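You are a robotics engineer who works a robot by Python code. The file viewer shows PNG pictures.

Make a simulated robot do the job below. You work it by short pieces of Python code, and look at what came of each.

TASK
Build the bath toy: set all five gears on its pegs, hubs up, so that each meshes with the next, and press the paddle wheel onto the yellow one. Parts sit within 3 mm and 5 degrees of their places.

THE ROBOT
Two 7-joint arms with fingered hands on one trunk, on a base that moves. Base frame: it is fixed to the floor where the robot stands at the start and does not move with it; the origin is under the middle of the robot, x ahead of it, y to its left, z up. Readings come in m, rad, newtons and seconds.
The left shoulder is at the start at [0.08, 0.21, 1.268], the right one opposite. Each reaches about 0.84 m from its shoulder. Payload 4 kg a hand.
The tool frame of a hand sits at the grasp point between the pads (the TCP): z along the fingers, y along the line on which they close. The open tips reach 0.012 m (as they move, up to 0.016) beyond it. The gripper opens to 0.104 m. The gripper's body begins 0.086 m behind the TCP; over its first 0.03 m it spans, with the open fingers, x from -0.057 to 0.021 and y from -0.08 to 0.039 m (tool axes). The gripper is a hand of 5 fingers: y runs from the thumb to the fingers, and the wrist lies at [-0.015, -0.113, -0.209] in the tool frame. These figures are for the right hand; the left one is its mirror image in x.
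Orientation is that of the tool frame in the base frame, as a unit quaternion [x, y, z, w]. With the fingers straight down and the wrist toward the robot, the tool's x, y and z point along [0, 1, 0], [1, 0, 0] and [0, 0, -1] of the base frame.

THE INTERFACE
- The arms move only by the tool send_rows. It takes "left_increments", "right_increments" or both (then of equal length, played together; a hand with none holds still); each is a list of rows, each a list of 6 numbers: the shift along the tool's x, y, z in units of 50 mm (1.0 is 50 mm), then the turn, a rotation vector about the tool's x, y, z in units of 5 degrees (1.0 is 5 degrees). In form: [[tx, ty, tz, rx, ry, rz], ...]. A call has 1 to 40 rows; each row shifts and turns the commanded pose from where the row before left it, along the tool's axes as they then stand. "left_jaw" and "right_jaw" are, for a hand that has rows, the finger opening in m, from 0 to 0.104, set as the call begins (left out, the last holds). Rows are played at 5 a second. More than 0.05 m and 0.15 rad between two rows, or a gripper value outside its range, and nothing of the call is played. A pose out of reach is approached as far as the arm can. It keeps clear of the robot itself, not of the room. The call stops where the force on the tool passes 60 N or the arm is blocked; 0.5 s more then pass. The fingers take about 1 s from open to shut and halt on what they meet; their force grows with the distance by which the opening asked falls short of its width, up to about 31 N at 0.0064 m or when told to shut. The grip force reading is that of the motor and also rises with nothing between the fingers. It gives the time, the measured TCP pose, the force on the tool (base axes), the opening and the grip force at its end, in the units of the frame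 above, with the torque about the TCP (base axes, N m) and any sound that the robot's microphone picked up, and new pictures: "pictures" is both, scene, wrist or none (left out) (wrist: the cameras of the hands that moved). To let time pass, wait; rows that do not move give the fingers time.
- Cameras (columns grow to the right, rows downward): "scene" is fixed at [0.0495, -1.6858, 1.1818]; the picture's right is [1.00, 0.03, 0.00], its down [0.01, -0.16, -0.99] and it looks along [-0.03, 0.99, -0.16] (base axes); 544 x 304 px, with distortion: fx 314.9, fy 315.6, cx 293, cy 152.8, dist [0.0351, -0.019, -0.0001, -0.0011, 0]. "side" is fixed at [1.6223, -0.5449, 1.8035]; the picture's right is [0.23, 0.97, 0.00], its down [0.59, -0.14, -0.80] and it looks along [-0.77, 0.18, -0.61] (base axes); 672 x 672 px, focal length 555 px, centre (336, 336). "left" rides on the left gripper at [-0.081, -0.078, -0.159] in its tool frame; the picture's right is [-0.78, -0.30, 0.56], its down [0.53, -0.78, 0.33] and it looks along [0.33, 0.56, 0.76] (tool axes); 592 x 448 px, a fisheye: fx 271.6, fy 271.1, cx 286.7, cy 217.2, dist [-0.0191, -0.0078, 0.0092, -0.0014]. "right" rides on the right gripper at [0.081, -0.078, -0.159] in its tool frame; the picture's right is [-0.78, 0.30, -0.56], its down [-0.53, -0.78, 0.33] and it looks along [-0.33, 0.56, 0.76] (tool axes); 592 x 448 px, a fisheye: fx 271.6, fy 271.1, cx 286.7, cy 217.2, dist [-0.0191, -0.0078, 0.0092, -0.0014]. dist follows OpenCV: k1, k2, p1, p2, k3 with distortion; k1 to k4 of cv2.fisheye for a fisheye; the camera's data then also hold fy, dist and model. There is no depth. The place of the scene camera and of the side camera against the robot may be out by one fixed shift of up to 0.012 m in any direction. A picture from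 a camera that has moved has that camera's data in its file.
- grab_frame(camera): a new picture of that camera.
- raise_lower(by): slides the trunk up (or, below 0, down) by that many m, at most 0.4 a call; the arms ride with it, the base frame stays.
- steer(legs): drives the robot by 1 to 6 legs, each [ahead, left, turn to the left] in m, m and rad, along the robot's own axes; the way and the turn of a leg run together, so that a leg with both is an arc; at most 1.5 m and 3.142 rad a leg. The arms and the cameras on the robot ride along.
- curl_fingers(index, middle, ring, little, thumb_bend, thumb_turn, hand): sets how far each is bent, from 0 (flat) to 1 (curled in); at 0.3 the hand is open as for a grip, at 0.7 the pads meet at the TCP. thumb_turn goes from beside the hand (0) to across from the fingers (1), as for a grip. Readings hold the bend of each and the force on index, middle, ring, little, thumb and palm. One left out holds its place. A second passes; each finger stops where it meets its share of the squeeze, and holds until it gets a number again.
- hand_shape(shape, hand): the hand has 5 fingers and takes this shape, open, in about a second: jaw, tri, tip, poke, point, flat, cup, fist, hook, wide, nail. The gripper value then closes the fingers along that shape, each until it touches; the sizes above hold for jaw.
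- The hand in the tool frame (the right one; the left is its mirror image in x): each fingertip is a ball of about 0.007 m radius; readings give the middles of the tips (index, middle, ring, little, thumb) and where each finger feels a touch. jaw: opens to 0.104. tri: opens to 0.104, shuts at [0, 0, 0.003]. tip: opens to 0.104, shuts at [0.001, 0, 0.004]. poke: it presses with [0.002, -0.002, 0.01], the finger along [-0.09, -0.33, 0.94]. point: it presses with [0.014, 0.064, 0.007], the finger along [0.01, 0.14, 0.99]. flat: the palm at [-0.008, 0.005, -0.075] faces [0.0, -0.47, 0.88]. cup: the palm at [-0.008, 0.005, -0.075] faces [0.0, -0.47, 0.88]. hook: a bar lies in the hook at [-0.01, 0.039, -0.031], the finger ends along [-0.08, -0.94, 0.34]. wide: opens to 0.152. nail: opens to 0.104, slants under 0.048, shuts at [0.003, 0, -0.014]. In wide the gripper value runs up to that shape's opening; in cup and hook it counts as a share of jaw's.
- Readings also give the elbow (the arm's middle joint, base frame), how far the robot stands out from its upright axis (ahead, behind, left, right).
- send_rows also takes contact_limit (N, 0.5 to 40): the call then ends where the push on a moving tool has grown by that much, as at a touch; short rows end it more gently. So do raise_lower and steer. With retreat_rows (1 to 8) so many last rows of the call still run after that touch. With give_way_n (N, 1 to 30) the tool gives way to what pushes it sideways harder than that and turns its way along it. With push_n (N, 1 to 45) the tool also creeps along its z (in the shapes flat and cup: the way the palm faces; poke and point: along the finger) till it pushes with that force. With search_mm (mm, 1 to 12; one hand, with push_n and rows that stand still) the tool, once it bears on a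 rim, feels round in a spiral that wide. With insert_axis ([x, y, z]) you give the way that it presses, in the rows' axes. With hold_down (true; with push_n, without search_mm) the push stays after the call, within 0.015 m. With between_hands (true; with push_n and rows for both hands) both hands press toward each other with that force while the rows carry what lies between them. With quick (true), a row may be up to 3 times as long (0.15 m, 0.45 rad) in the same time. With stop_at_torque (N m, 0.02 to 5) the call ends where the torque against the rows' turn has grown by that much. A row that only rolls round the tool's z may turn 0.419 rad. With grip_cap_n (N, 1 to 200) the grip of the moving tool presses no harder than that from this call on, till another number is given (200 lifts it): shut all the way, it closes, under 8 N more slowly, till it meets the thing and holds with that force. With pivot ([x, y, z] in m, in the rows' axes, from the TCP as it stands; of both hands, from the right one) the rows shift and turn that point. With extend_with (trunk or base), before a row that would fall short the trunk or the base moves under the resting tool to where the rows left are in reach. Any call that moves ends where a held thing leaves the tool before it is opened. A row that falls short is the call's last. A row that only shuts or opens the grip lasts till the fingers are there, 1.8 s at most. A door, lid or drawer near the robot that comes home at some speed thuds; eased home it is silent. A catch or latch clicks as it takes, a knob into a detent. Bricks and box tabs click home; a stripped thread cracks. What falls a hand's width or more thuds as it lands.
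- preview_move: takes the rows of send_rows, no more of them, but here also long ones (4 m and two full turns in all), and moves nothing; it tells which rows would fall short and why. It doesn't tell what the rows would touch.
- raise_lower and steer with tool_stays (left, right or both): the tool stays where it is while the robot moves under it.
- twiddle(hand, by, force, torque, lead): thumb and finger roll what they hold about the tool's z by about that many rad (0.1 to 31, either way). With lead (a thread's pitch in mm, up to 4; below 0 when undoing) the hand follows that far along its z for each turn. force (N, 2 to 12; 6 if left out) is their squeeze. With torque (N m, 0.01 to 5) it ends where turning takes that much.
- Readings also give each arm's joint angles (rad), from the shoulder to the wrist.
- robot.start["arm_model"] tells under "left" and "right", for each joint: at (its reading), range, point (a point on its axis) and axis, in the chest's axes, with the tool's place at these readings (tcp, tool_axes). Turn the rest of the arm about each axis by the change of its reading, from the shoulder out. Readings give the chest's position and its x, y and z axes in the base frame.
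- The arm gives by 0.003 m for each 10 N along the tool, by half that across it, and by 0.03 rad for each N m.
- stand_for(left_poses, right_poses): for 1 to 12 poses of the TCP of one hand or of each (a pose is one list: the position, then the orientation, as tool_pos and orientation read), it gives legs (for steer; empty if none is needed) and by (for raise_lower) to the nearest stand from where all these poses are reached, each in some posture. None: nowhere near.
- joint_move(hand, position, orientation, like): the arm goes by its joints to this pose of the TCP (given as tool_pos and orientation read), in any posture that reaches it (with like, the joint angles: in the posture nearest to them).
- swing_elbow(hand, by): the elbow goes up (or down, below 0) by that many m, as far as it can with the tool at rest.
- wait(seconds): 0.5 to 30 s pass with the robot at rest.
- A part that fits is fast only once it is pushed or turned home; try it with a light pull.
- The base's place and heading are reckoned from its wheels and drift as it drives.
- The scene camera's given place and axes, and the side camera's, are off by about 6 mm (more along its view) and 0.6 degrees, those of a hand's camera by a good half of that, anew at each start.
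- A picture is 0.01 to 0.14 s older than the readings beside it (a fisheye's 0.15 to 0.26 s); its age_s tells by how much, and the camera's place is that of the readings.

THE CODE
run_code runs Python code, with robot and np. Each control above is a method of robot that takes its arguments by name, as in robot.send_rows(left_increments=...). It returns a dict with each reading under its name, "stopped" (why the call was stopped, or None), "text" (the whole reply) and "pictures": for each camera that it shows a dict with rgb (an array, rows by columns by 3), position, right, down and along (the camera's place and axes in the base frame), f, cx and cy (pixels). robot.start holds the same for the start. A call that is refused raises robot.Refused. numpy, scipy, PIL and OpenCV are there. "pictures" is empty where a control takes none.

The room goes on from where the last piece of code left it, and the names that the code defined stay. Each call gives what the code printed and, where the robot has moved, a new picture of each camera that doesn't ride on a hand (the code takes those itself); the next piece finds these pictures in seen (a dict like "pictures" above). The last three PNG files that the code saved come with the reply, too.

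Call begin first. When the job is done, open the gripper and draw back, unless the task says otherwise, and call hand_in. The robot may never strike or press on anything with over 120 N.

Request:
begin()

```text
The code runs in /workdir/runs/start0.
time: 0.0
left_tool_pos: [0.4564, 0.1883, 1.0589]
left_orientation: [0.707, 0.707, -0.001, -0.001]
left_ft_force: [-0.4, -0.7, 0.0]
left_ft_torque: [0.01, -0.02, 0.0]
left_grip_width: 0.1035
left_finger_force: 0.0
left_shape: jaw
left_bend: [0.3, 0.3, 0.3, 0.3, 0.3, 0.97]
left_finger forces: [0.0, 0.0, 0.0, 0.1, 0.1, 0.0]
left_fingertips: [[-0.0063, 0.0573, 0.003], [0.0111, 0.0589, 0.0042], [0.0277, 0.0601, 0.0004], [0.0434, 0.057, -0.0193], [-0.0009, -0.0586, 0.0026]]
left_joint angles: [-0.017, 0.52, -0.007, 2.114, -0.012, -1.988, 0.016]
left_elbow: [0.212, 0.2071, 0.9972]
right_tool_pos: [0.5225, -0.1939, 1.0368]
right_orientation: [0.707, 0.707, 0.0, -0.001]
right_ft_force: [-0.3, 0.0, 0.5]
right_ft_torque: [0.0, -0.01, 0.0]
right_grip_width: 0.1037
right_finger_force: 0.0
right_shape: jaw
right_bend: [0.3, 0.3, 0.3, 0.3, 0.3, 0.97]
right_finger forces: [0.1, 0.0, 0.1, 0.1, 0.0, 0.0]
right_fingertips: [[0.0063, 0.0584, 0.0033], [-0.0111, 0.0589, 0.0047], [-0.028, 0.0591, 0.0], [-0.043, 0.0563, -0.0194], [0.0002, -0.0597, 0.0018]]
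right_joint angles: [0.089, 0.581, -0.119, 1.861, 0.047, -1.789, 0.058]
right_elbow: [0.2273, -0.2258, 1.0053]
trunk travel left (down, up): [-0.643, 0.197]
robot x, y, heading: [-0.003, 0.0008, -0.001]
stands out: [0.598, 0.27, 0.276, 0.28]
chest position: [0.0025, 0.0019, 1.2677]
chest axes: [[1.0, 0.0, -0.0025], [0.0, 1.0, 0.0], [0.0025, 0.0, 1.0]]
at 0 s; pictures: scene, side
```

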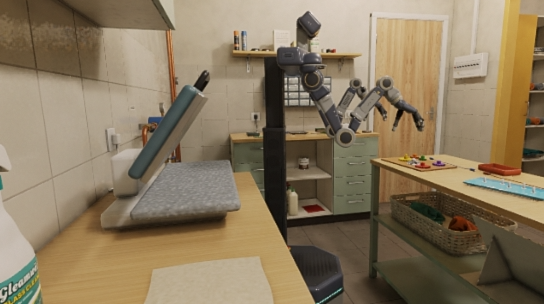

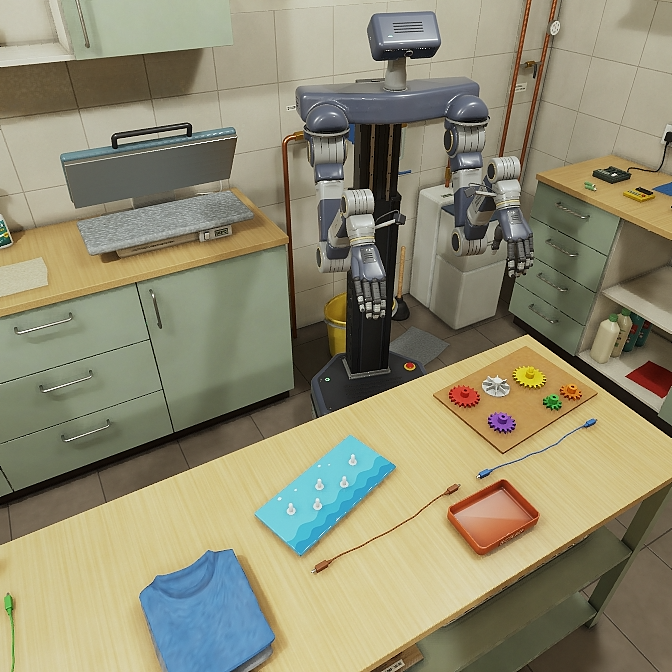

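```python
import cv2, os
from PIL import Image
print(robot.start.keys())
print(robot.start['arm_model'])
def save(name, rgb, scale=1, crop=None):
    im = np.asarray(rgb)
    if crop is not None:
        x0,y0,x1,y1 = crop
        im = im[y0:y1,x0:x1]
    if scale!=1:
        im = cv2.resize(im,None,fx=scale,fy=scale,interpolation=cv2.INTER_CUBIC)
    Image.fromarray(im).save(name)
s = robot.start['pictures']['side']
print({k:v for k,v in s.items() if k!='rgb'})
save('side_c.png', s['rgb'], 3, (240,320,620,600))
l = robot.grab_frame(camera='left'); r = robot.grab_frame(camera='right')
print(l.keys())
print(l['text'])
l=l['pictures']['left']; r=r['pictures']['right']
print({k:v for k,v in l.items() if k!='rgb'})
save('l.png', l['rgb'],2); save('r.png', r['rgb'],2)
```

```text
dict_keys(['stopped', 'text', 'time', 'left_tool_pos', 'left_orientation', 'left_ft_force', 'left_ft_torque', 'left_grip_width', 'left_finger_force', 'left_shape', 'left_bend', 'left_finger forces', 'left_fingertips', 'left_joint angles', 'left_elbow', 'right_tool_pos', 'right_orientation', 'right_ft_force', 'right_ft_torque', 'right_grip_width', 'right_finger_force', 'right_shape', 'right_bend', 'right_finger forces', 'right_fingertips', 'right_joint angles', 'right_elbow', 'trunk travel left (down, up)', 'robot x, y, heading', 'stands out', 'chest position', 'chest axes', 'pictures', 'arm_model'])
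{'left': {'at': [-0.01763, 0.52063, -0.00663, 2.11394, -0.01239, -1.98758, 0.01553], 'range': [[-1.8675, 1.8675], [-1.15192, 2.16421], [-2.56563, 2.56563], [0.03491, 2.56563], [-2.86234, 2.86234], [-2.00713, 2.00713], [-3.00197, 3.00197]], 'point': [[0.0767, 0.2101, 0.0703], [0.0769, 0.21, 0.0003], [0.1218, 0.2093, -0.0777], [0.2094, 0.2078, -0.2696], [0.2383, 0.2069, -0.1759], [0.3369, 0.204, 0.0027], [0.3792, 0.204, -0.053]], 'axis': [[-0.0025, 0.0, 1.0], [-0.0176, -0.9998, 0.0], [-0.4995, 0.0088, 0.8663], [-0.0233, -0.9997, -0.0033], [-0.4831, 0.0141, -0.8754], [-0.0124, -0.9999, -0.0093], [-0.6049, 0.0001, 0.7963]], 'slides': [False, False, False, False, False, False, False], 'tcp': [0.4511, 0.189, -0.2061], 'tool_axes': [[0.0, 1.0, -0.0001], [1.0, 0.0, 0.0038], [0.0038, -0.0001, -1.0]]}, 'right': {'at': [0.08831, 0.5805, -0.11816, 1.85982, 0.04677, -1.78896, 0.0576], 'range': [[-1.8675, 1.8675], [-1.15192, 2.16421], [-2.56563, 2.56563], [0.03491, 2.56563], [-2.86234, 2.86234], [-2.00713, 2.00713], [-3.00197, 3.00197]], 'point': [[0.0767, -0.2099, 0.0703], [0.0769, -0.21, 0.0003], [0.1262, -0.2143, -0.0748], [0.2246, -0.2254, -0.2611], [0.2713, -0.2193, -0.1751], [0.4029, -0.2079, -0.0196], [0.4453, -0.2078, -0.0754]], 'axis': [[0.0025, 0.0, -1.0], [-0.0883, -0.9961, -0.0002], [0.5483, -0.0484, -0.8349], [0.0104, -0.9979, 0.0647], [0.6452, 0.0561, 0.7619], [0.046, -0.9983, 0.0345], [0.6049, 0.0004, -0.7963]], 'slides': [False, False, False, False, False, False, False], 'tcp': [0.5172, -0.1928, -0.2284], 'tool_axes': [[-0.0002, 1.0, 0.0003], [1.0, 0.0002, 0.0039], [0.0039, 0.0003, -1.0]]}}
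{'position': array([ 1.6223, -0.5449,  1.8035]), 'right': array([0.2288, 0.9735, 0.    ]), 'down': array([ 0.5905, -0.1388, -0.7951]), 'along': array([-0.774 ,  0.1819, -0.6065]), 'f': 554.6, 'cx': 336.0, 'cy': 336.0, 'age_s': 0.112}
dict_keys(['stopped', 'text', 'taken', 'pictures'])
taken
{'position': array([0.3786, 0.107 , 1.2181]), 'right': array([-0.2967, -0.7755, -0.5572]), 'down': array([-0.7766,  0.5355, -0.3319]), 'along': array([ 0.5557,  0.3343, -0.7612]), 'f': 271.6, 'cx': 286.7, 'cy': 217.2, 'fy': 271.1, 'dist': array([-0.0191, -0.0078,  0.0092, -0.0014]), 'model': 'fisheye', 'age_s': 0.175}
at 0 s; pictures: side_c.png, l.png, r.png
```

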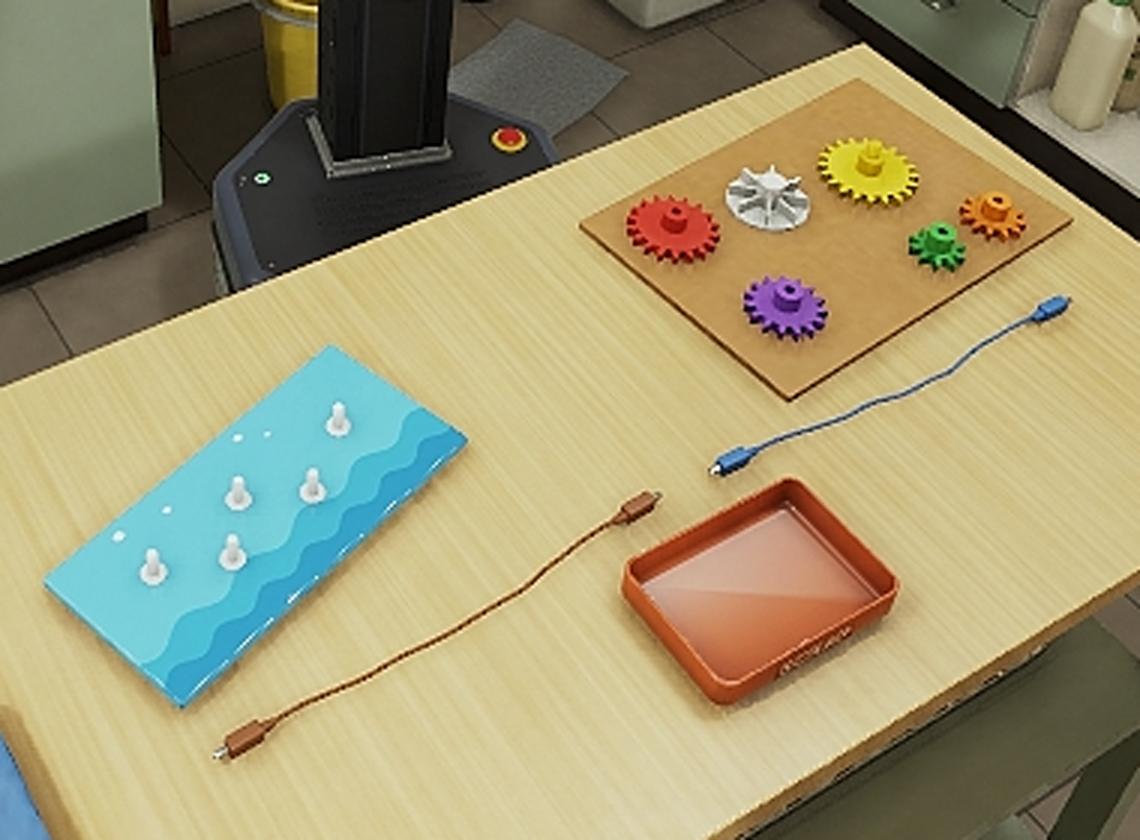

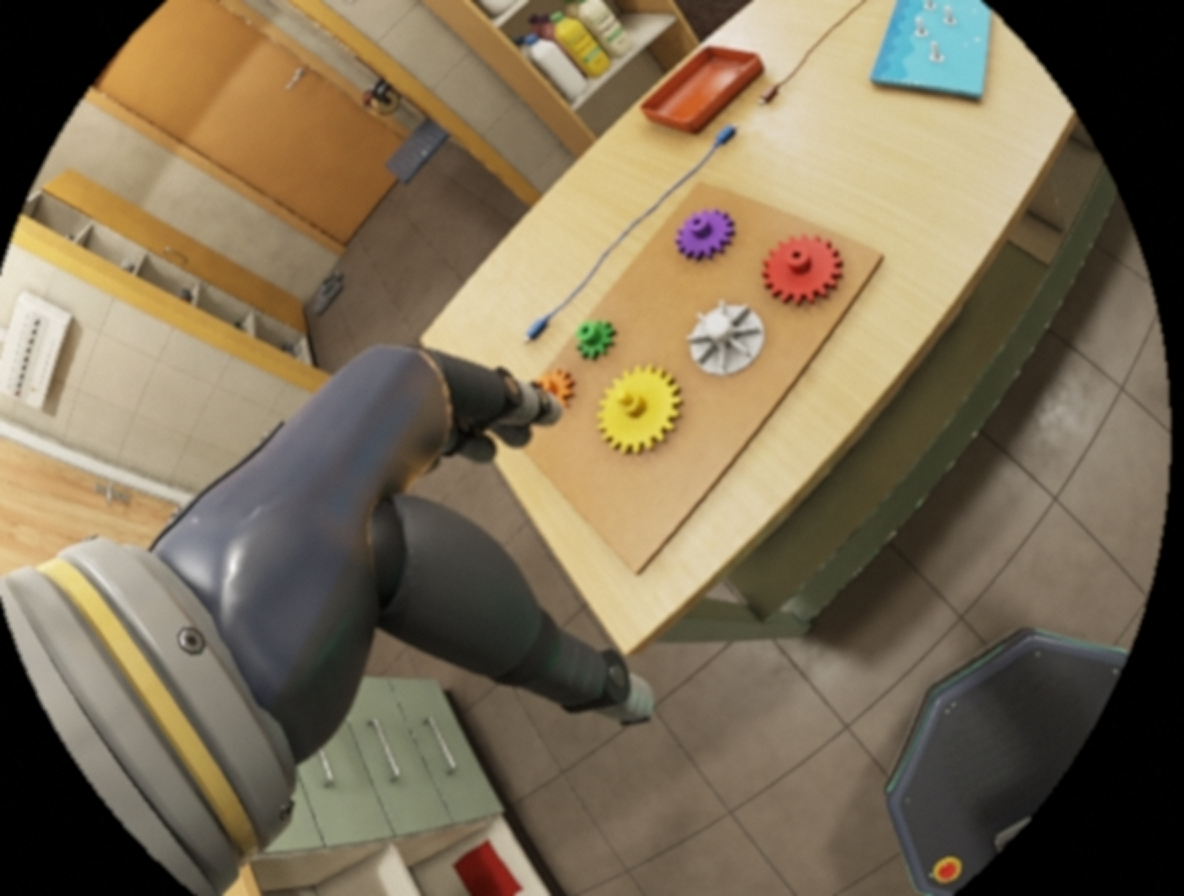

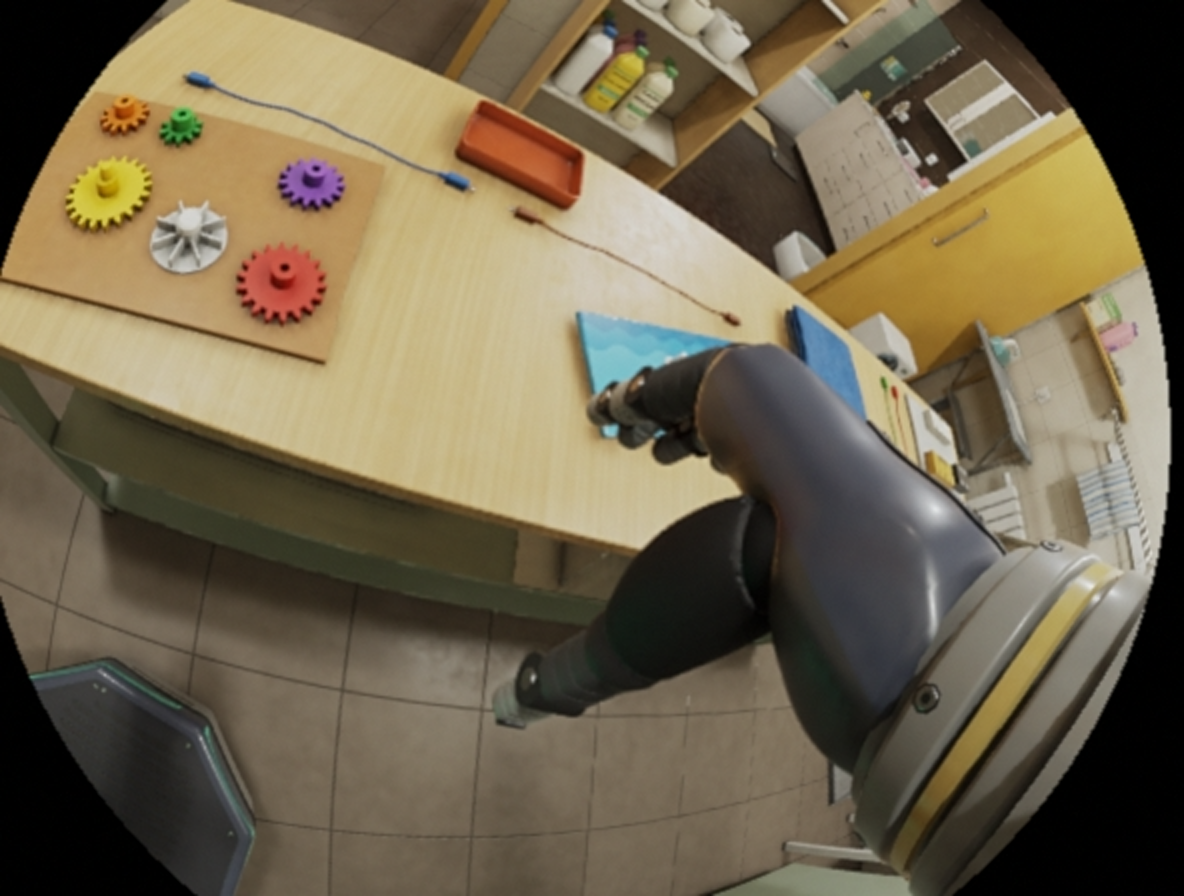

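```python
from scipy.spatial.transform import Rotation as Rot
from scipy.optimize import least_squares
def camR(c): 
    R=np.array([c['right'],c['down'],c['along']],float).T
    U,_,Vt=np.linalg.svd(R); return U@Vt
def ray(c,u,v):
    f=c['f']; fy=c.get('fy',f)
    x=(u-c['cx'])/f; y=(v-c['cy'])/fy
    if c.get('model')=='fisheye':
        k=c['dist']; td=np.hypot(x,y); t=td
        for _ in range(15):
            t=td/(1+k[0]*t**2+k[1]*t**4+k[2]*t**6+k[3]*t**8)
        d=np.array([np.sin(t)*x/max(td,1e-9),np.sin(t)*y/max(td,1e-9),np.cos(t)])
    elif 'dist' in c and c['dist'] is not None:
        p=cv2.undistortPoints(np.array([[[u,v]]],float),np.array([[f,0,c['cx']],[0,fy,c['cy']],[0,0,1]]),np.array(c['dist']))[0,0]
        d=np.array([p[0],p[1],1.])
    else: d=np.array([x,y,1.])
    d=camR(c)@d; return d/np.linalg.norm(d)
def proj(c,P):
    P=np.atleast_2d(P); q=(P-c['position'])@camR(c)
    f=c['f']; fy=c.get('fy',f)
    if c.get('model')=='fisheye':
        k=c['dist']; r=np.hypot(q[:,0],q[:,1]); t=np.arctan2(r,q[:,2])
        td=t*(1+k[0]*t**2+k[1]*t**4+k[2]*t**6+k[3]*t**8)
        x=td*q[:,0]/np.maximum(r,1e-12); y=td*q[:,1]/np.maximum(r,1e-12)
    else:
        x=q[:,0]/q[:,2]; y=q[:,1]/q[:,2]
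        if c.get('dist') is not None:
            k=c['dist']; r2=x*x+y*y; s_=1+k[0]*r2+k[1]*r2**2+k[4]*r2**3
            x,y=x*s_+2*k[2]*x*y+k[3]*(r2+2*x*x), y*s_+k[2]*(r2+2*y*y)+2*k[3]*x*y
    return np.stack([f*x+c['cx'],fy*y+c['cy']],1)
def onz(c,u,v,z):
    d=ray(c,u,v); p=np.array(c['position']); return p+d*(z-p[2])/d[2]
def tri(obs):
    A=np.zeros((3,3)); b=np.zeros(3)
    for c,u,v in obs:
        d=ray(c,u,v); M=np.eye(3)-np.outer(d,d); A+=M; b+=M@c['position']
    P=np.linalg.solve(A,b)
    return P,[np.round(proj(c,P)[0]-[u,v],1) for c,u,v in obs]
np.set_printoptions(precision=4,suppress=True,linewidth=160)
S=lambda x,y:(s,240+x/3-0.33,320+y/3-0.33)
L=lambda x,y:(l,x/2-.25,y/2-.25)
R_=lambda x,y:(r,x/2-.25,y/2-.25)
for n,o in dict(red=[S(675,210),L(797,256),R_(283,268)],purple=[S(789,290),L(698,224),R_(316,167)],green=[S(942,230),L(590,334),R_(183,113)],
   wheel=[S(770,180),L(719,327),R_(189,221)], c1=[S(581,224),L(882,257),R_(324,359)], c2=[S(789,398),L(700,182),R_(385,167)],
   b1=[S(467,437),L(872,79),R_(578,314)],b2=[S(330,345),L(982,94),R_(604,434)]).items():
    print(n,tri(o), tri(o[1:]))
```

```text
red (array([0.6813, 0.0139, 0.8343]), [array([-0.1,  0.1]), array([ 0.1, -0.1]), array([-0.2, -0.2])]) (array([0.6821, 0.0138, 0.8331]), [array([0.1, 0.1]), array([ 0. , -0.1])])
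purple (array([0.79  , 0.0654, 0.8339]), [array([0. , 0.1]), array([-0.4, -0.7]), array([-0.6,  0.6])]) (array([0.7913, 0.0656, 0.8326]), [array([-0.5, -0.5]), array([-0.4,  0.7])])
green (array([0.7557, 0.2211, 0.8335]), [array([-0.6,  0.4]), array([-1.1, -1.1]), array([-1.2,  0.8])]) (array([0.7577, 0.2216, 0.8309]), [array([-0.9, -1. ]), array([-0.7,  1.3])])
wheel (array([0.6657, 0.1096, 0.8349]), [array([0. , 0.2]), array([ 0.3, -0.4]), array([-0.6, -0.1])]) (array([0.6679, 0.1105, 0.8317]), [array([-0.1, -0.1]), array([-0. ,  0.1])])
c1 (array([ 0.6504, -0.0562,  0.8046]), [array([-0.2,  0.1]), array([-0.4, -0.6]), array([-0.7,  0.3])]) (array([ 0.6516, -0.0568,  0.8024]), [array([-0.4, -0.4]), array([-0.2,  0.6])])
c2 (array([0.8734, 0.0275, 0.8072]), [array([-0.5,  0.1]), array([-0.3, -0.1]), array([-0.3, -0.2])]) (array([0.8739, 0.027 , 0.8064]), [array([-0.1, -0.1]), array([-0.1,  0.1])])
b1 (array([ 0.8554, -0.2313,  0.813 ]), [array([-1.8, -0.3]), array([-0.8, -0.1]), array([-0.9, -0.6])]) (array([ 0.8561, -0.2339,  0.8118]), [array([-0.2, -0.2]), array([-0.1,  0.2])])
b2 (array([ 0.7423, -0.307 ,  0.8134]), [array([-1. , -0.5]), array([-1.2, -0.3]), array([-0.6,  0.4])]) (array([ 0.7394, -0.3061,  0.8164]), [array([-0.6, -0.6]), array([-0.4,  0.8])])
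at 0 s; pictures: none, as the robot has not moved
```

```python
def ortho(c,z,x0,x1,y0,y1,res=0.001,grid=0.05,interp=cv2.INTER_CUBIC):
    # up = +x, left = +y
    xs=np.arange(x1,x0,-res); ys=np.arange(y1,y0,-res)
    X,Y=np.meshgrid(xs,ys,indexing='ij')
    P=np.stack([X.ravel(),Y.ravel(),np.full(X.size,z)],1)
    uv=proj(c,P).astype(np.float32)
    im=cv2.remap(np.ascontiguousarray(c['rgb']),uv[:,0].reshape(X.shape),uv[:,1].reshape(X.shape),interp)
    if grid:
        im=im.copy()
        for gx in np.arange(np.ceil(x0/grid)*grid,x1,grid):
            rr=int(round((x1-gx)/res)); cv2.line(im,(0,rr),(8,rr),(0,0,0),1); cv2.putText(im,'%.3f'%gx,(10,rr+4),0,0.35,(0,0,0),1)
        for gy in np.arange(np.ceil(y0/grid)*grid,y1,grid):
            cc=int(round((y1-gy)/res)); cv2.line(im,(cc,0),(cc,8),(0,0,0),1); cv2.putText(im,'%.3f'%gy,(cc-18,20),0,0.35,(0,0,0),1)
    return im
save('o.png',ortho(s,0.81,0.45,1.25,-0.8,0.45,0.001,0.1))
```

```text
at 0 s; pictures: o.png
```

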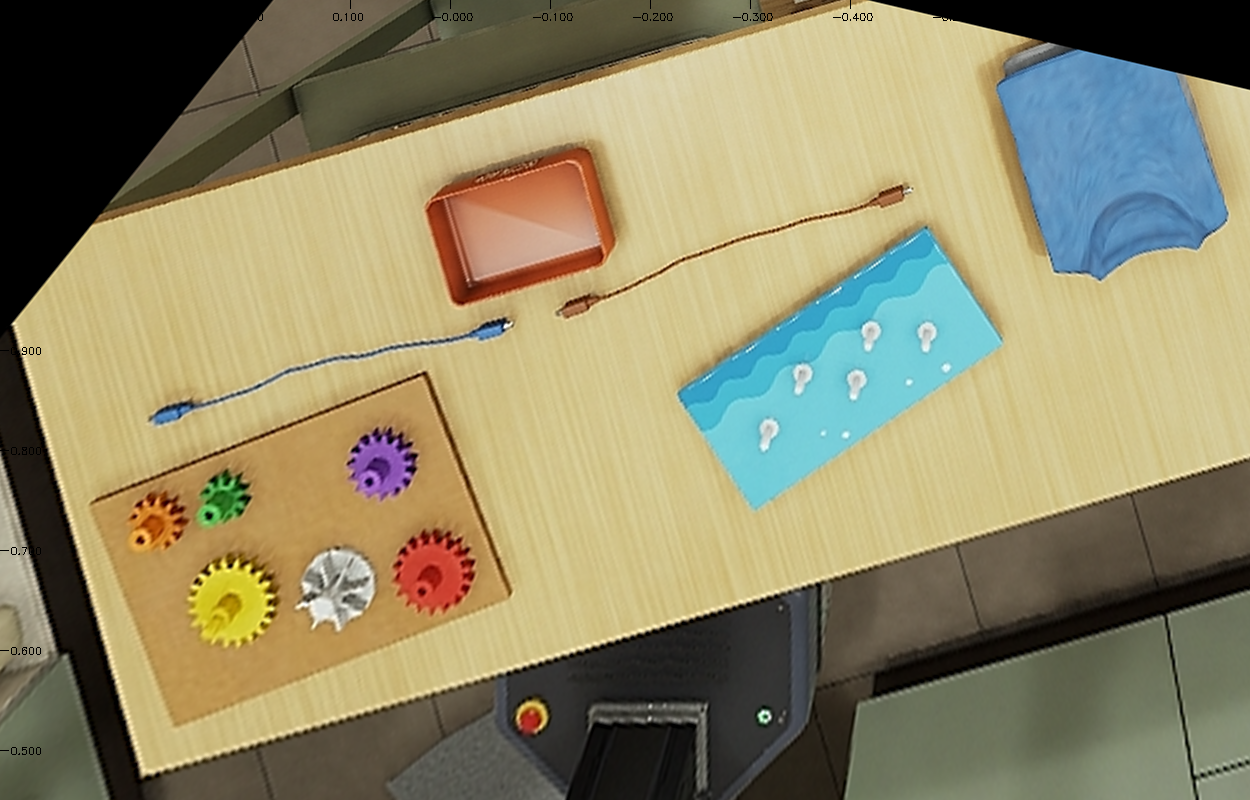

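```python
last=robot.start
LOG=[]
def upd(res):
    global last
    if 'right_tool_pos' in res: last=res
    return res
def pose(h='right'):
    return np.array(last[h+'_tool_pos']), Rot.from_quat(last[h+'_orientation']).as_matrix()
R0=np.array([[0,1,0],[1,0,0],[0,0,-1.]]).T
def Rz(a): return Rot.from_euler('z',a,degrees=True).as_matrix()
def Rdown(yaw): return Rz(yaw)@R0
def yaw_of(R): return np.degrees(np.arctan2(R[1,1],R[0,1]))
def mkrows(p0,Ra,p1,Rb,step=0.03,astep=6,nmin=1):
    rv=Rot.from_matrix(Ra.T@Rb).as_rotvec()
    n=int(max(nmin,np.ceil(np.linalg.norm(p1-p0)/step),np.ceil(np.degrees(np.linalg.norm(rv))/astep)))
    rows=[]; R=Ra.copy(); dR=Rot.from_rotvec(rv/n).as_matrix()
    for i in range(n):
        t=R.T@((p1-p0)/n)
        rows.append([float(x) for x in list(t/0.05)+list(np.degrees(rv/n)/5)])
        R=R@dR
    return rows
def brief(res,h='right'):
    p,R=np.array(res[h+'_tool_pos']),Rot.from_quat(res[h+'_orientation']).as_matrix()
    print(h,'t=%.1f'%res['time'],'p',p,'yaw %.1f'%yaw_of(R),'z',R[:,2].round(3),'F',res[h+'_ft_force'],'w',res[h+'_grip_width'],'ff',res[h+'_finger_force'],'stop',res['stopped'])
def goto(p1,Rb=None,h='right',step=0.03,astep=6,quiet=False,nmin=1,**kw):
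    p0,Ra=pose(h)
    if Rb is None: Rb=Ra
    rows=mkrows(p0,Ra,np.array(p1,float),Rb,step,astep,nmin)
    assert len(rows)<=40
    res=upd(robot.send_rows(**{h+'_increments':rows},**kw))
    if not quiet: brief(res,h)
    return res
def q(R): return [float(x) for x in Rot.from_matrix(R).as_quat()]
P=lambda p,yaw: list(p)+q(Rdown(yaw))
res=robot.stand_for(right_poses=[P([0.735,0.29,0.83],50),P([0.65,0.22,0.83],50),P([0.68,0.014,0.83],30),P([0.82,-0.32,0.84],-10),P([0.917,-0.477,0.84],-20),P([0.917,-0.477,0.95],-20)])
print(res)
```

```text
{'stopped': None, 'text': 'legs: [[0.225, -0.075, 0.0], [0.0, 0.0, 0.524]]\nby: -0.2', 'legs': [[0.225, -0.075, 0.0], [0.0, 0.0, 0.524]], 'by': -0.2, 'pictures': {}}
at 0 s; pictures: scene, side
```

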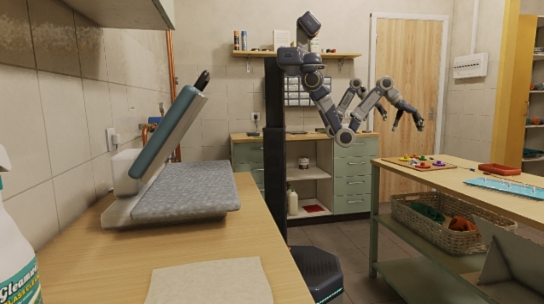

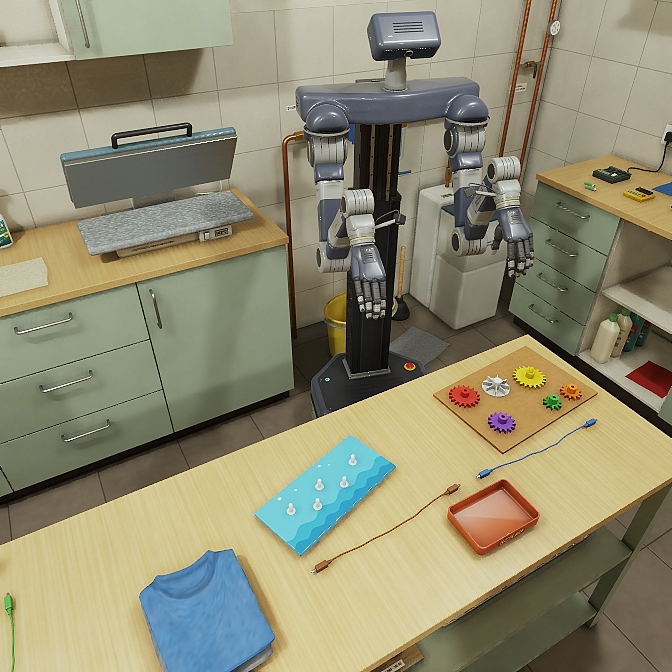

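```python
goto([0.40,0.42,1.15],Rdown(30),h='left')
goto([0.52,-0.2,1.12],Rdown(0))
res=upd(robot.steer(legs=[[0,0,0.277]]))
print(res['robot x, y, heading'],res['stopped'])
res=upd(robot.steer(legs=[[0.225,-0.08,0]]))
print(res['text'])
```

```text
left t=3.1 p [0.3983 0.4187 1.1513] yaw 29.8 z [-0.001  0.003 -1.   ] F [0.2, 0.1, -0.3] w 0.1035 ff 0.0 stop None
right t=5.1 p [ 0.5181 -0.2003  1.12  ] yaw 0.1 z [ 0.001  0.001 -1.   ] F [0.2, -0.2, -0.3] w 0.1036 ff 0.0 stop None
[0.0004, -0.0027, 0.28] None
time: 9.2
left_tool_pos: [0.5061, 0.497, 1.1509]
left_orientation: [0.378, 0.926, 0.001, -0.001]
left_ft_force: [-0.4, 0.0, -0.2]
left_ft_torque: [0.02, 0.0, 0.0]
left_grip_width: 0.1035
left_finger_force: 0.1
left_shape: jaw
left_bend: [0.3, 0.3, 0.3, 0.3, 0.3, 0.97]
left_finger forces: [0.1, 0.0, 0.0, 0.0, 0.1, 0.1]
left_fingertips: [[-0.0063, 0.0573, 0.003], [0.0111, 0.0589, 0.0042], [0.0277, 0.0601, 0.0004], [0.0434, 0.057, -0.0193], [-0.0009, -0.0586, 0.0026]]
left_joint angles: [-0.25, 1.442, 1.079, 2.035, -1.047, -1.789, -1.03]
left_elbow: [0.5525, 0.2012, 1.2218]
right_tool_pos: [0.7908, -0.0662, 1.1186]
right_orientation: [0.603, 0.798, 0.0, 0.0]
right_ft_force: [-0.3, 0.6, 0.9]
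right_ft_torque: [-0.01, -0.02, -0.02]
right_grip_width: 0.1036
right_finger_force: 0.1
right_shape: jaw
right_bend: [0.3, 0.3, 0.3, 0.3, 0.3, 0.97]
right_finger forces: [0.0, 0.0, 0.0, 0.0, 0.0, 0.0]
right_fingertips: [[0.0063, 0.0584, 0.0033], [-0.0111, 0.0589, 0.0047], [-0.028, 0.0591, 0.0], [-0.043, 0.0563, -0.0194], [0.0002, -0.0597, 0.0018]]
right_joint angles: [0.33, 0.876, -0.386, 1.861, 0.307, -2.004, 0.253]
right_elbow: [0.5926, -0.2145, 1.061]
trunk travel left (down, up): [-0.643, 0.197]
robot x, y, heading: [0.2368, -0.0106, 0.276]
stands out: [0.594, 0.27, 0.494, 0.348]
chest position: [0.2416, -0.0125, 1.2678]
chest axes: [[0.9622, 0.2725, -0.003], [-0.2725, 0.9622, 0.0001], [0.0029, 0.0007, 1.0]]
at 9 s; pictures: scene, side
```

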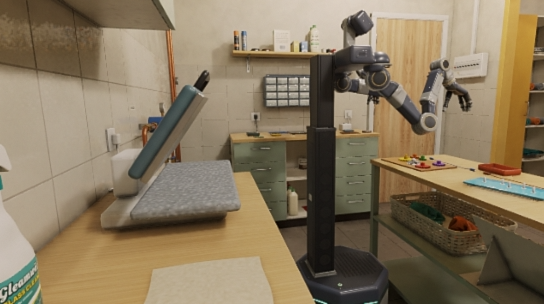

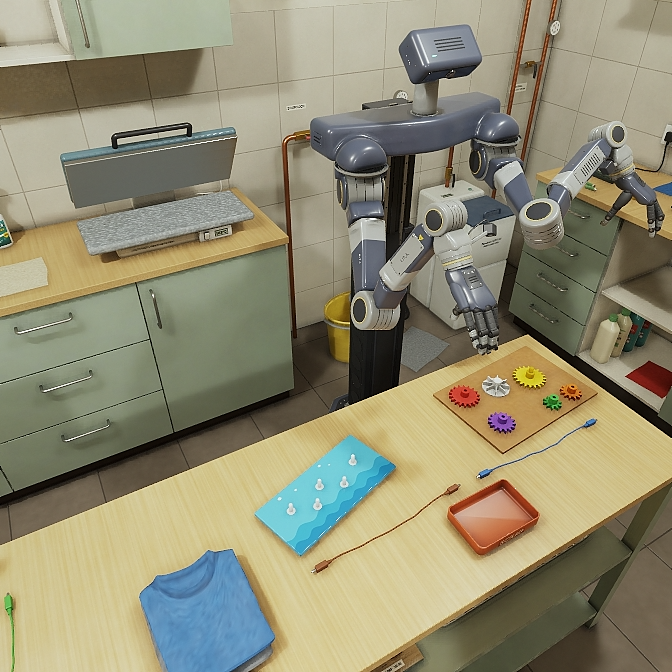

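```python
def prev(p1,Rb,h='right'):
    p0,Ra=pose(h)
    rows=mkrows(p0,Ra,np.array(p1,float),Rb,0.05,8)
    res=robot.preview_move(**{h+'_increments':rows})
    return res['text']
print(prev([0.25,0.75,1.03],Rdown(95),'left'))
for p,y in [([0.735,0.29,0.83],50),([0.735,0.29,0.92],50),([0.65,0.22,0.83],50),([0.68,0.014,0.83],30),([0.82,-0.32,0.84],-10),([0.917,-0.477,0.84],-20),([0.917,-0.477,0.95],-20),([0.917,-0.477,0.84],10)]:
    print(p,y,prev(p,Rdown(y)))
```

```text
every row is in reach
left fingertips at the last pose, as now bent (base frame): [[0.251, 0.808, 1.027], [0.234, 0.808, 1.026], [0.217, 0.807, 1.03], [0.202, 0.803, 1.049], [0.256, 0.691, 1.028]]
[0.735, 0.29, 0.83] 50 every row is in reach
right fingertips at the last pose, as now bent (base frame): [[0.767, 0.339, 0.827], [0.781, 0.329, 0.826], [0.794, 0.318, 0.83], [0.804, 0.307, 0.849], [0.697, 0.245, 0.828]]
[0.735, 0.29, 0.92] 50 every row is in reach
right fingertips at the last pose, as now bent (base frame): [[0.767, 0.339, 0.917], [0.781, 0.329, 0.916], [0.794, 0.318, 0.92], [0.804, 0.307, 0.939], [0.697, 0.245, 0.918]]
[0.65, 0.22, 0.83] 50 every row is in reach
right fingertips at the last pose, as now bent (base frame): [[0.682, 0.269, 0.827], [0.696, 0.258, 0.826], [0.709, 0.248, 0.83], [0.719, 0.236, 0.849], [0.612, 0.175, 0.828]]
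[0.68, 0.014, 0.83] 30 every row is in reach
right fingertips at the last pose, as now bent (base frame): [[0.727, 0.049, 0.828], [0.737, 0.034, 0.827], [0.745, 0.02, 0.831], [0.751, 0.006, 0.85], [0.629, -0.015, 0.829]]
[0.82, -0.32, 0.84] -10 every row is in reach
right fingertips at the last pose, as now bent (base frame): [[0.878, -0.324, 0.838], [0.876, -0.341, 0.837], [0.873, -0.357, 0.841], [0.869, -0.372, 0.86], [0.762, -0.309, 0.839]]
[0.917, -0.477, 0.84] -20 every row is in reach
right fingertips at the last pose, as now bent (base frame): [[0.974, -0.491, 0.839], [0.969, -0.507, 0.838], [0.963, -0.523, 0.842], [0.956, -0.536, 0.861], [0.862, -0.456, 0.839]]
[0.917, -0.477, 0.95] -20 every row is in reach
right fingertips at the last pose, as now bent (base frame): [[0.974, -0.49, 0.948], [0.969, -0.507, 0.947], [0.963, -0.523, 0.951], [0.956, -0.536, 0.97], [0.862, -0.456, 0.949]]
[0.917, -0.477, 0.84] 10 every row is in reach
right fingertips at the last pose, as now bent (base frame): [[0.973, -0.46, 0.839], [0.977, -0.477, 0.838], [0.98, -0.494, 0.842], [0.981, -0.509, 0.861], [0.859, -0.487, 0.839]]
at 9 s; pictures: scene, side
```

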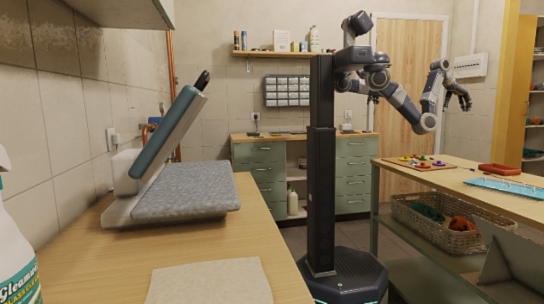

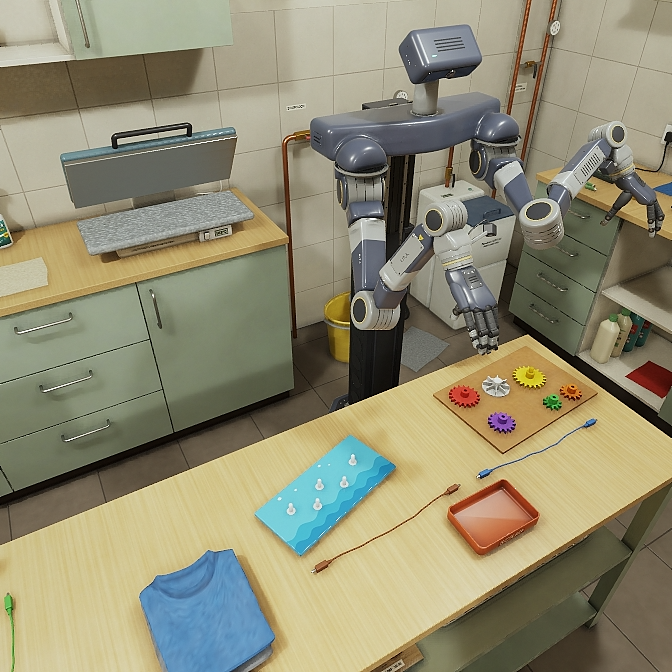

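```python
print(onz(s,537,175,0.9),onz(s,670,228,0.9),onz(s,555,320,0.0))
goto([0.30,0.68,1.10],Rdown(85),h='left',step=0.04)
print(last['left_elbow'])
VIEWS={}
def shot(name,h='right'):
    global last
    res=robot.grab_frame(camera=h); c=res['pictures'][h]
    c=dict(c); c['tp'],c['tR']=pose(h); VIEWS[name]=c
    return c
def still(n=2,h='right',**kw):
    return upd(robot.send_rows(**{h+'_increments':[[0]*6]*n},**kw))
goto([0.84,-0.46,0.93],Rdown(-10)); still()
c=shot('p1'); save('a.png',c['rgb'],2)
print(last['right_elbow'],last['right_joint angles'])
```

```text
[-0.4517  0.8378  0.9   ] [0.1198 1.0456 0.9   ] [-0.543   1.2176  0.    ]
left t=11.3 p [0.3005 0.6804 1.1007] yaw 84.8 z [ 0.004 -0.002 -1.   ] F [-0.4, -0.5, 0.5] w 0.1035 ff 0.1 stop None
[0.4969, 0.3875, 1.2206]
right t=14.8 p [ 0.8402 -0.4594  0.9306] yaw -9.8 z [-0.004 -0.001 -1.   ] F [0.1, -0.6, -0.7] w 0.1036 ff 0.0 stop None
[0.4991, -0.3058, 1.0115] [0.988, 0.656, -0.122, 1.288, 0.33, -1.342, -0.396]
at 15 s; pictures: scene, side, a.png
```

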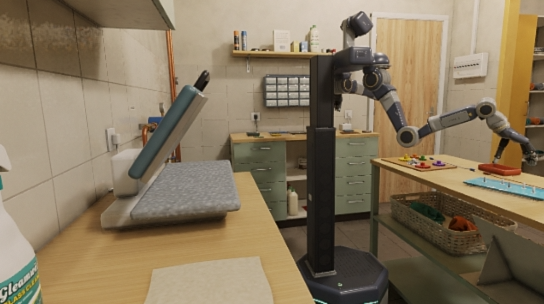

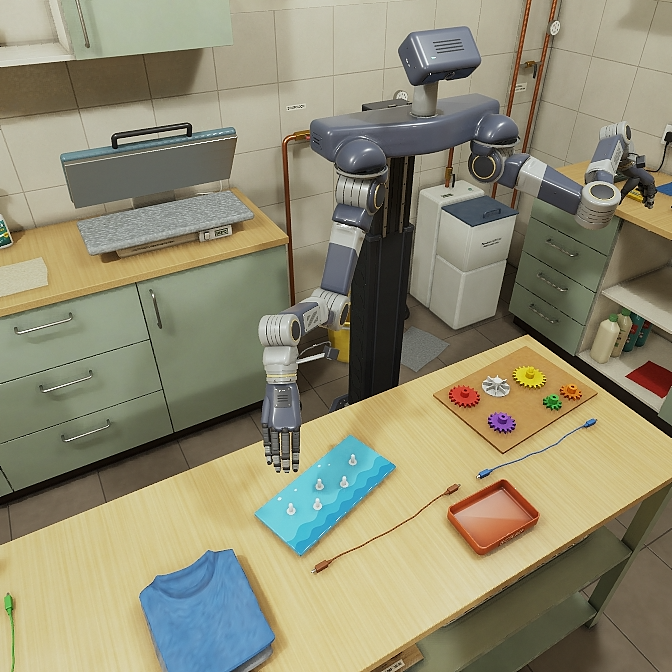

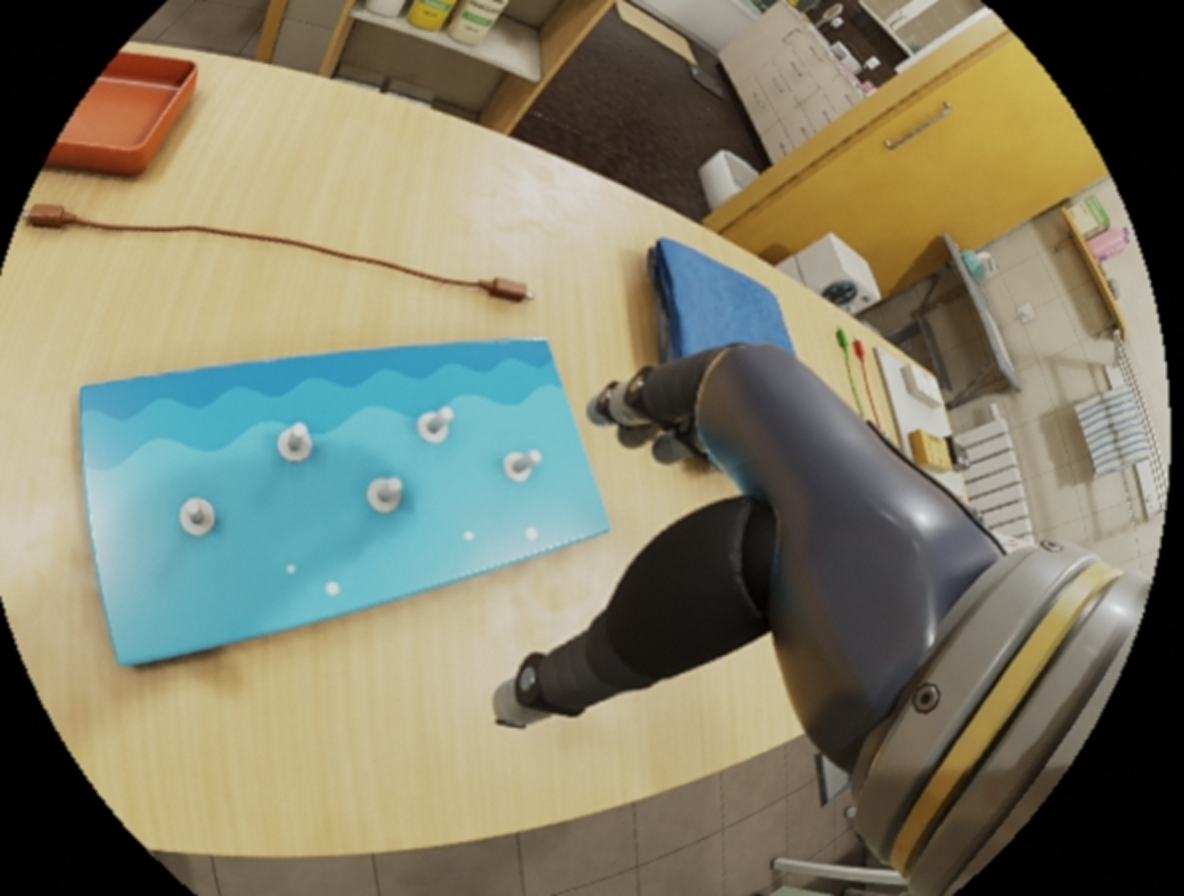

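```python
def tilt(yaw,ax=0,ay=0): return Rdown(yaw)@Rot.from_euler('xy',[ax,ay],degrees=True).as_matrix()
views=[([0.87,-0.47,0.885],tilt(-10)),([0.86,-0.42,0.885],tilt(20)),([0.86,-0.40,0.89],tilt(45)),([0.90,-0.48,0.90],tilt(25)),
       ([0.85,-0.48,0.89],tilt(-35)),([0.82,-0.46,0.89],tilt(-60)),([0.80,-0.38,0.89],tilt(-25)),([0.80,-0.40,0.90],tilt(0,-15,0)),([0.86,-0.47,0.90],tilt(0,0,18)),([0.86,-0.38,0.90],tilt(0,0,-18))]
for i,(p,R) in enumerate(views):
    t=prev(p,R)
    if not t.startswith('every'): print(i,t); continue
    goto(p,R); still(3); shot('p%d'%(i+2))
ks=[k for k in VIEWS if k.startswith('p')]
def sheet(ims,ncol):
    ims=list(ims)
    while len(ims)%ncol: ims.append(np.zeros_like(ims[0]))
    return np.vstack([np.hstack(ims[i:i+ncol]) for i in range(0,len(ims),ncol)])
save('a.png',sheet([VIEWS[k]['rgb'] for k in ks],3))
```

```text
right t=16.2 p [ 0.8691 -0.4705  0.8836] yaw -10.1 z [ 0.002  0.001 -1.   ] F [-0.3, 0.9, -0.2] w 0.1036 ff 0.1 stop None
right t=18.5 p [ 0.8621 -0.418   0.8853] yaw 20.1 z [-0.001 -0.002 -1.   ] F [0.7, -0.2, -0.6] w 0.1036 ff 0.0 stop None
right t=20.6 p [ 0.8575 -0.4015  0.8896] yaw 44.8 z [-0.002  0.001 -1.   ] F [0.2, 0.5, -0.6] w 0.1036 ff 0.0 stop None
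right t=22.7 p [ 0.9014 -0.4799  0.9014] yaw 24.9 z [-0.001  0.003 -1.   ] F [0.5, -0.6, -0.1] w 0.1036 ff 0.0 stop None
right t=26.5 p [ 0.8486 -0.4795  0.8905] yaw -35.1 z [ 0.003 -0.005 -1.   ] F [-0.2, 0.0, 0.5] w 0.1036 ff 0.1 stop None
right t=28.6 p [ 0.8204 -0.4605  0.8895] yaw -60.2 z [-0.002  0.001 -1.   ] F [0.1, -0.3, 0.3] w 0.1036 ff 0.1 stop None
right t=31.0 p [ 0.7998 -0.3795  0.8922] yaw -24.9 z [-0.001  0.002 -1.   ] F [-0.1, 0.1, 0.7] w 0.1036 ff 0.0 stop None
right t=33.1 p [ 0.8003 -0.4004  0.9015] yaw -0.1 z [ 0.261 -0.006 -0.965] F [0.7, 0.1, -0.4] w 0.1036 ff 0.1 stop None
right t=36.1 p [ 0.8604 -0.4704  0.8995] yaw -0.1 z [ 0.002  0.309 -0.951] F [-0.1, 0.5, -0.7] w 0.1036 ff 0.0 stop None
right t=39.4 p [ 0.861  -0.3814  0.9003] yaw 0.1 z [ 0.003 -0.313 -0.95 ] F [0.8, 0.1, 0.5] w 0.1036 ff 0.0 stop None
at 40 s; pictures: scene, side, a.png
```

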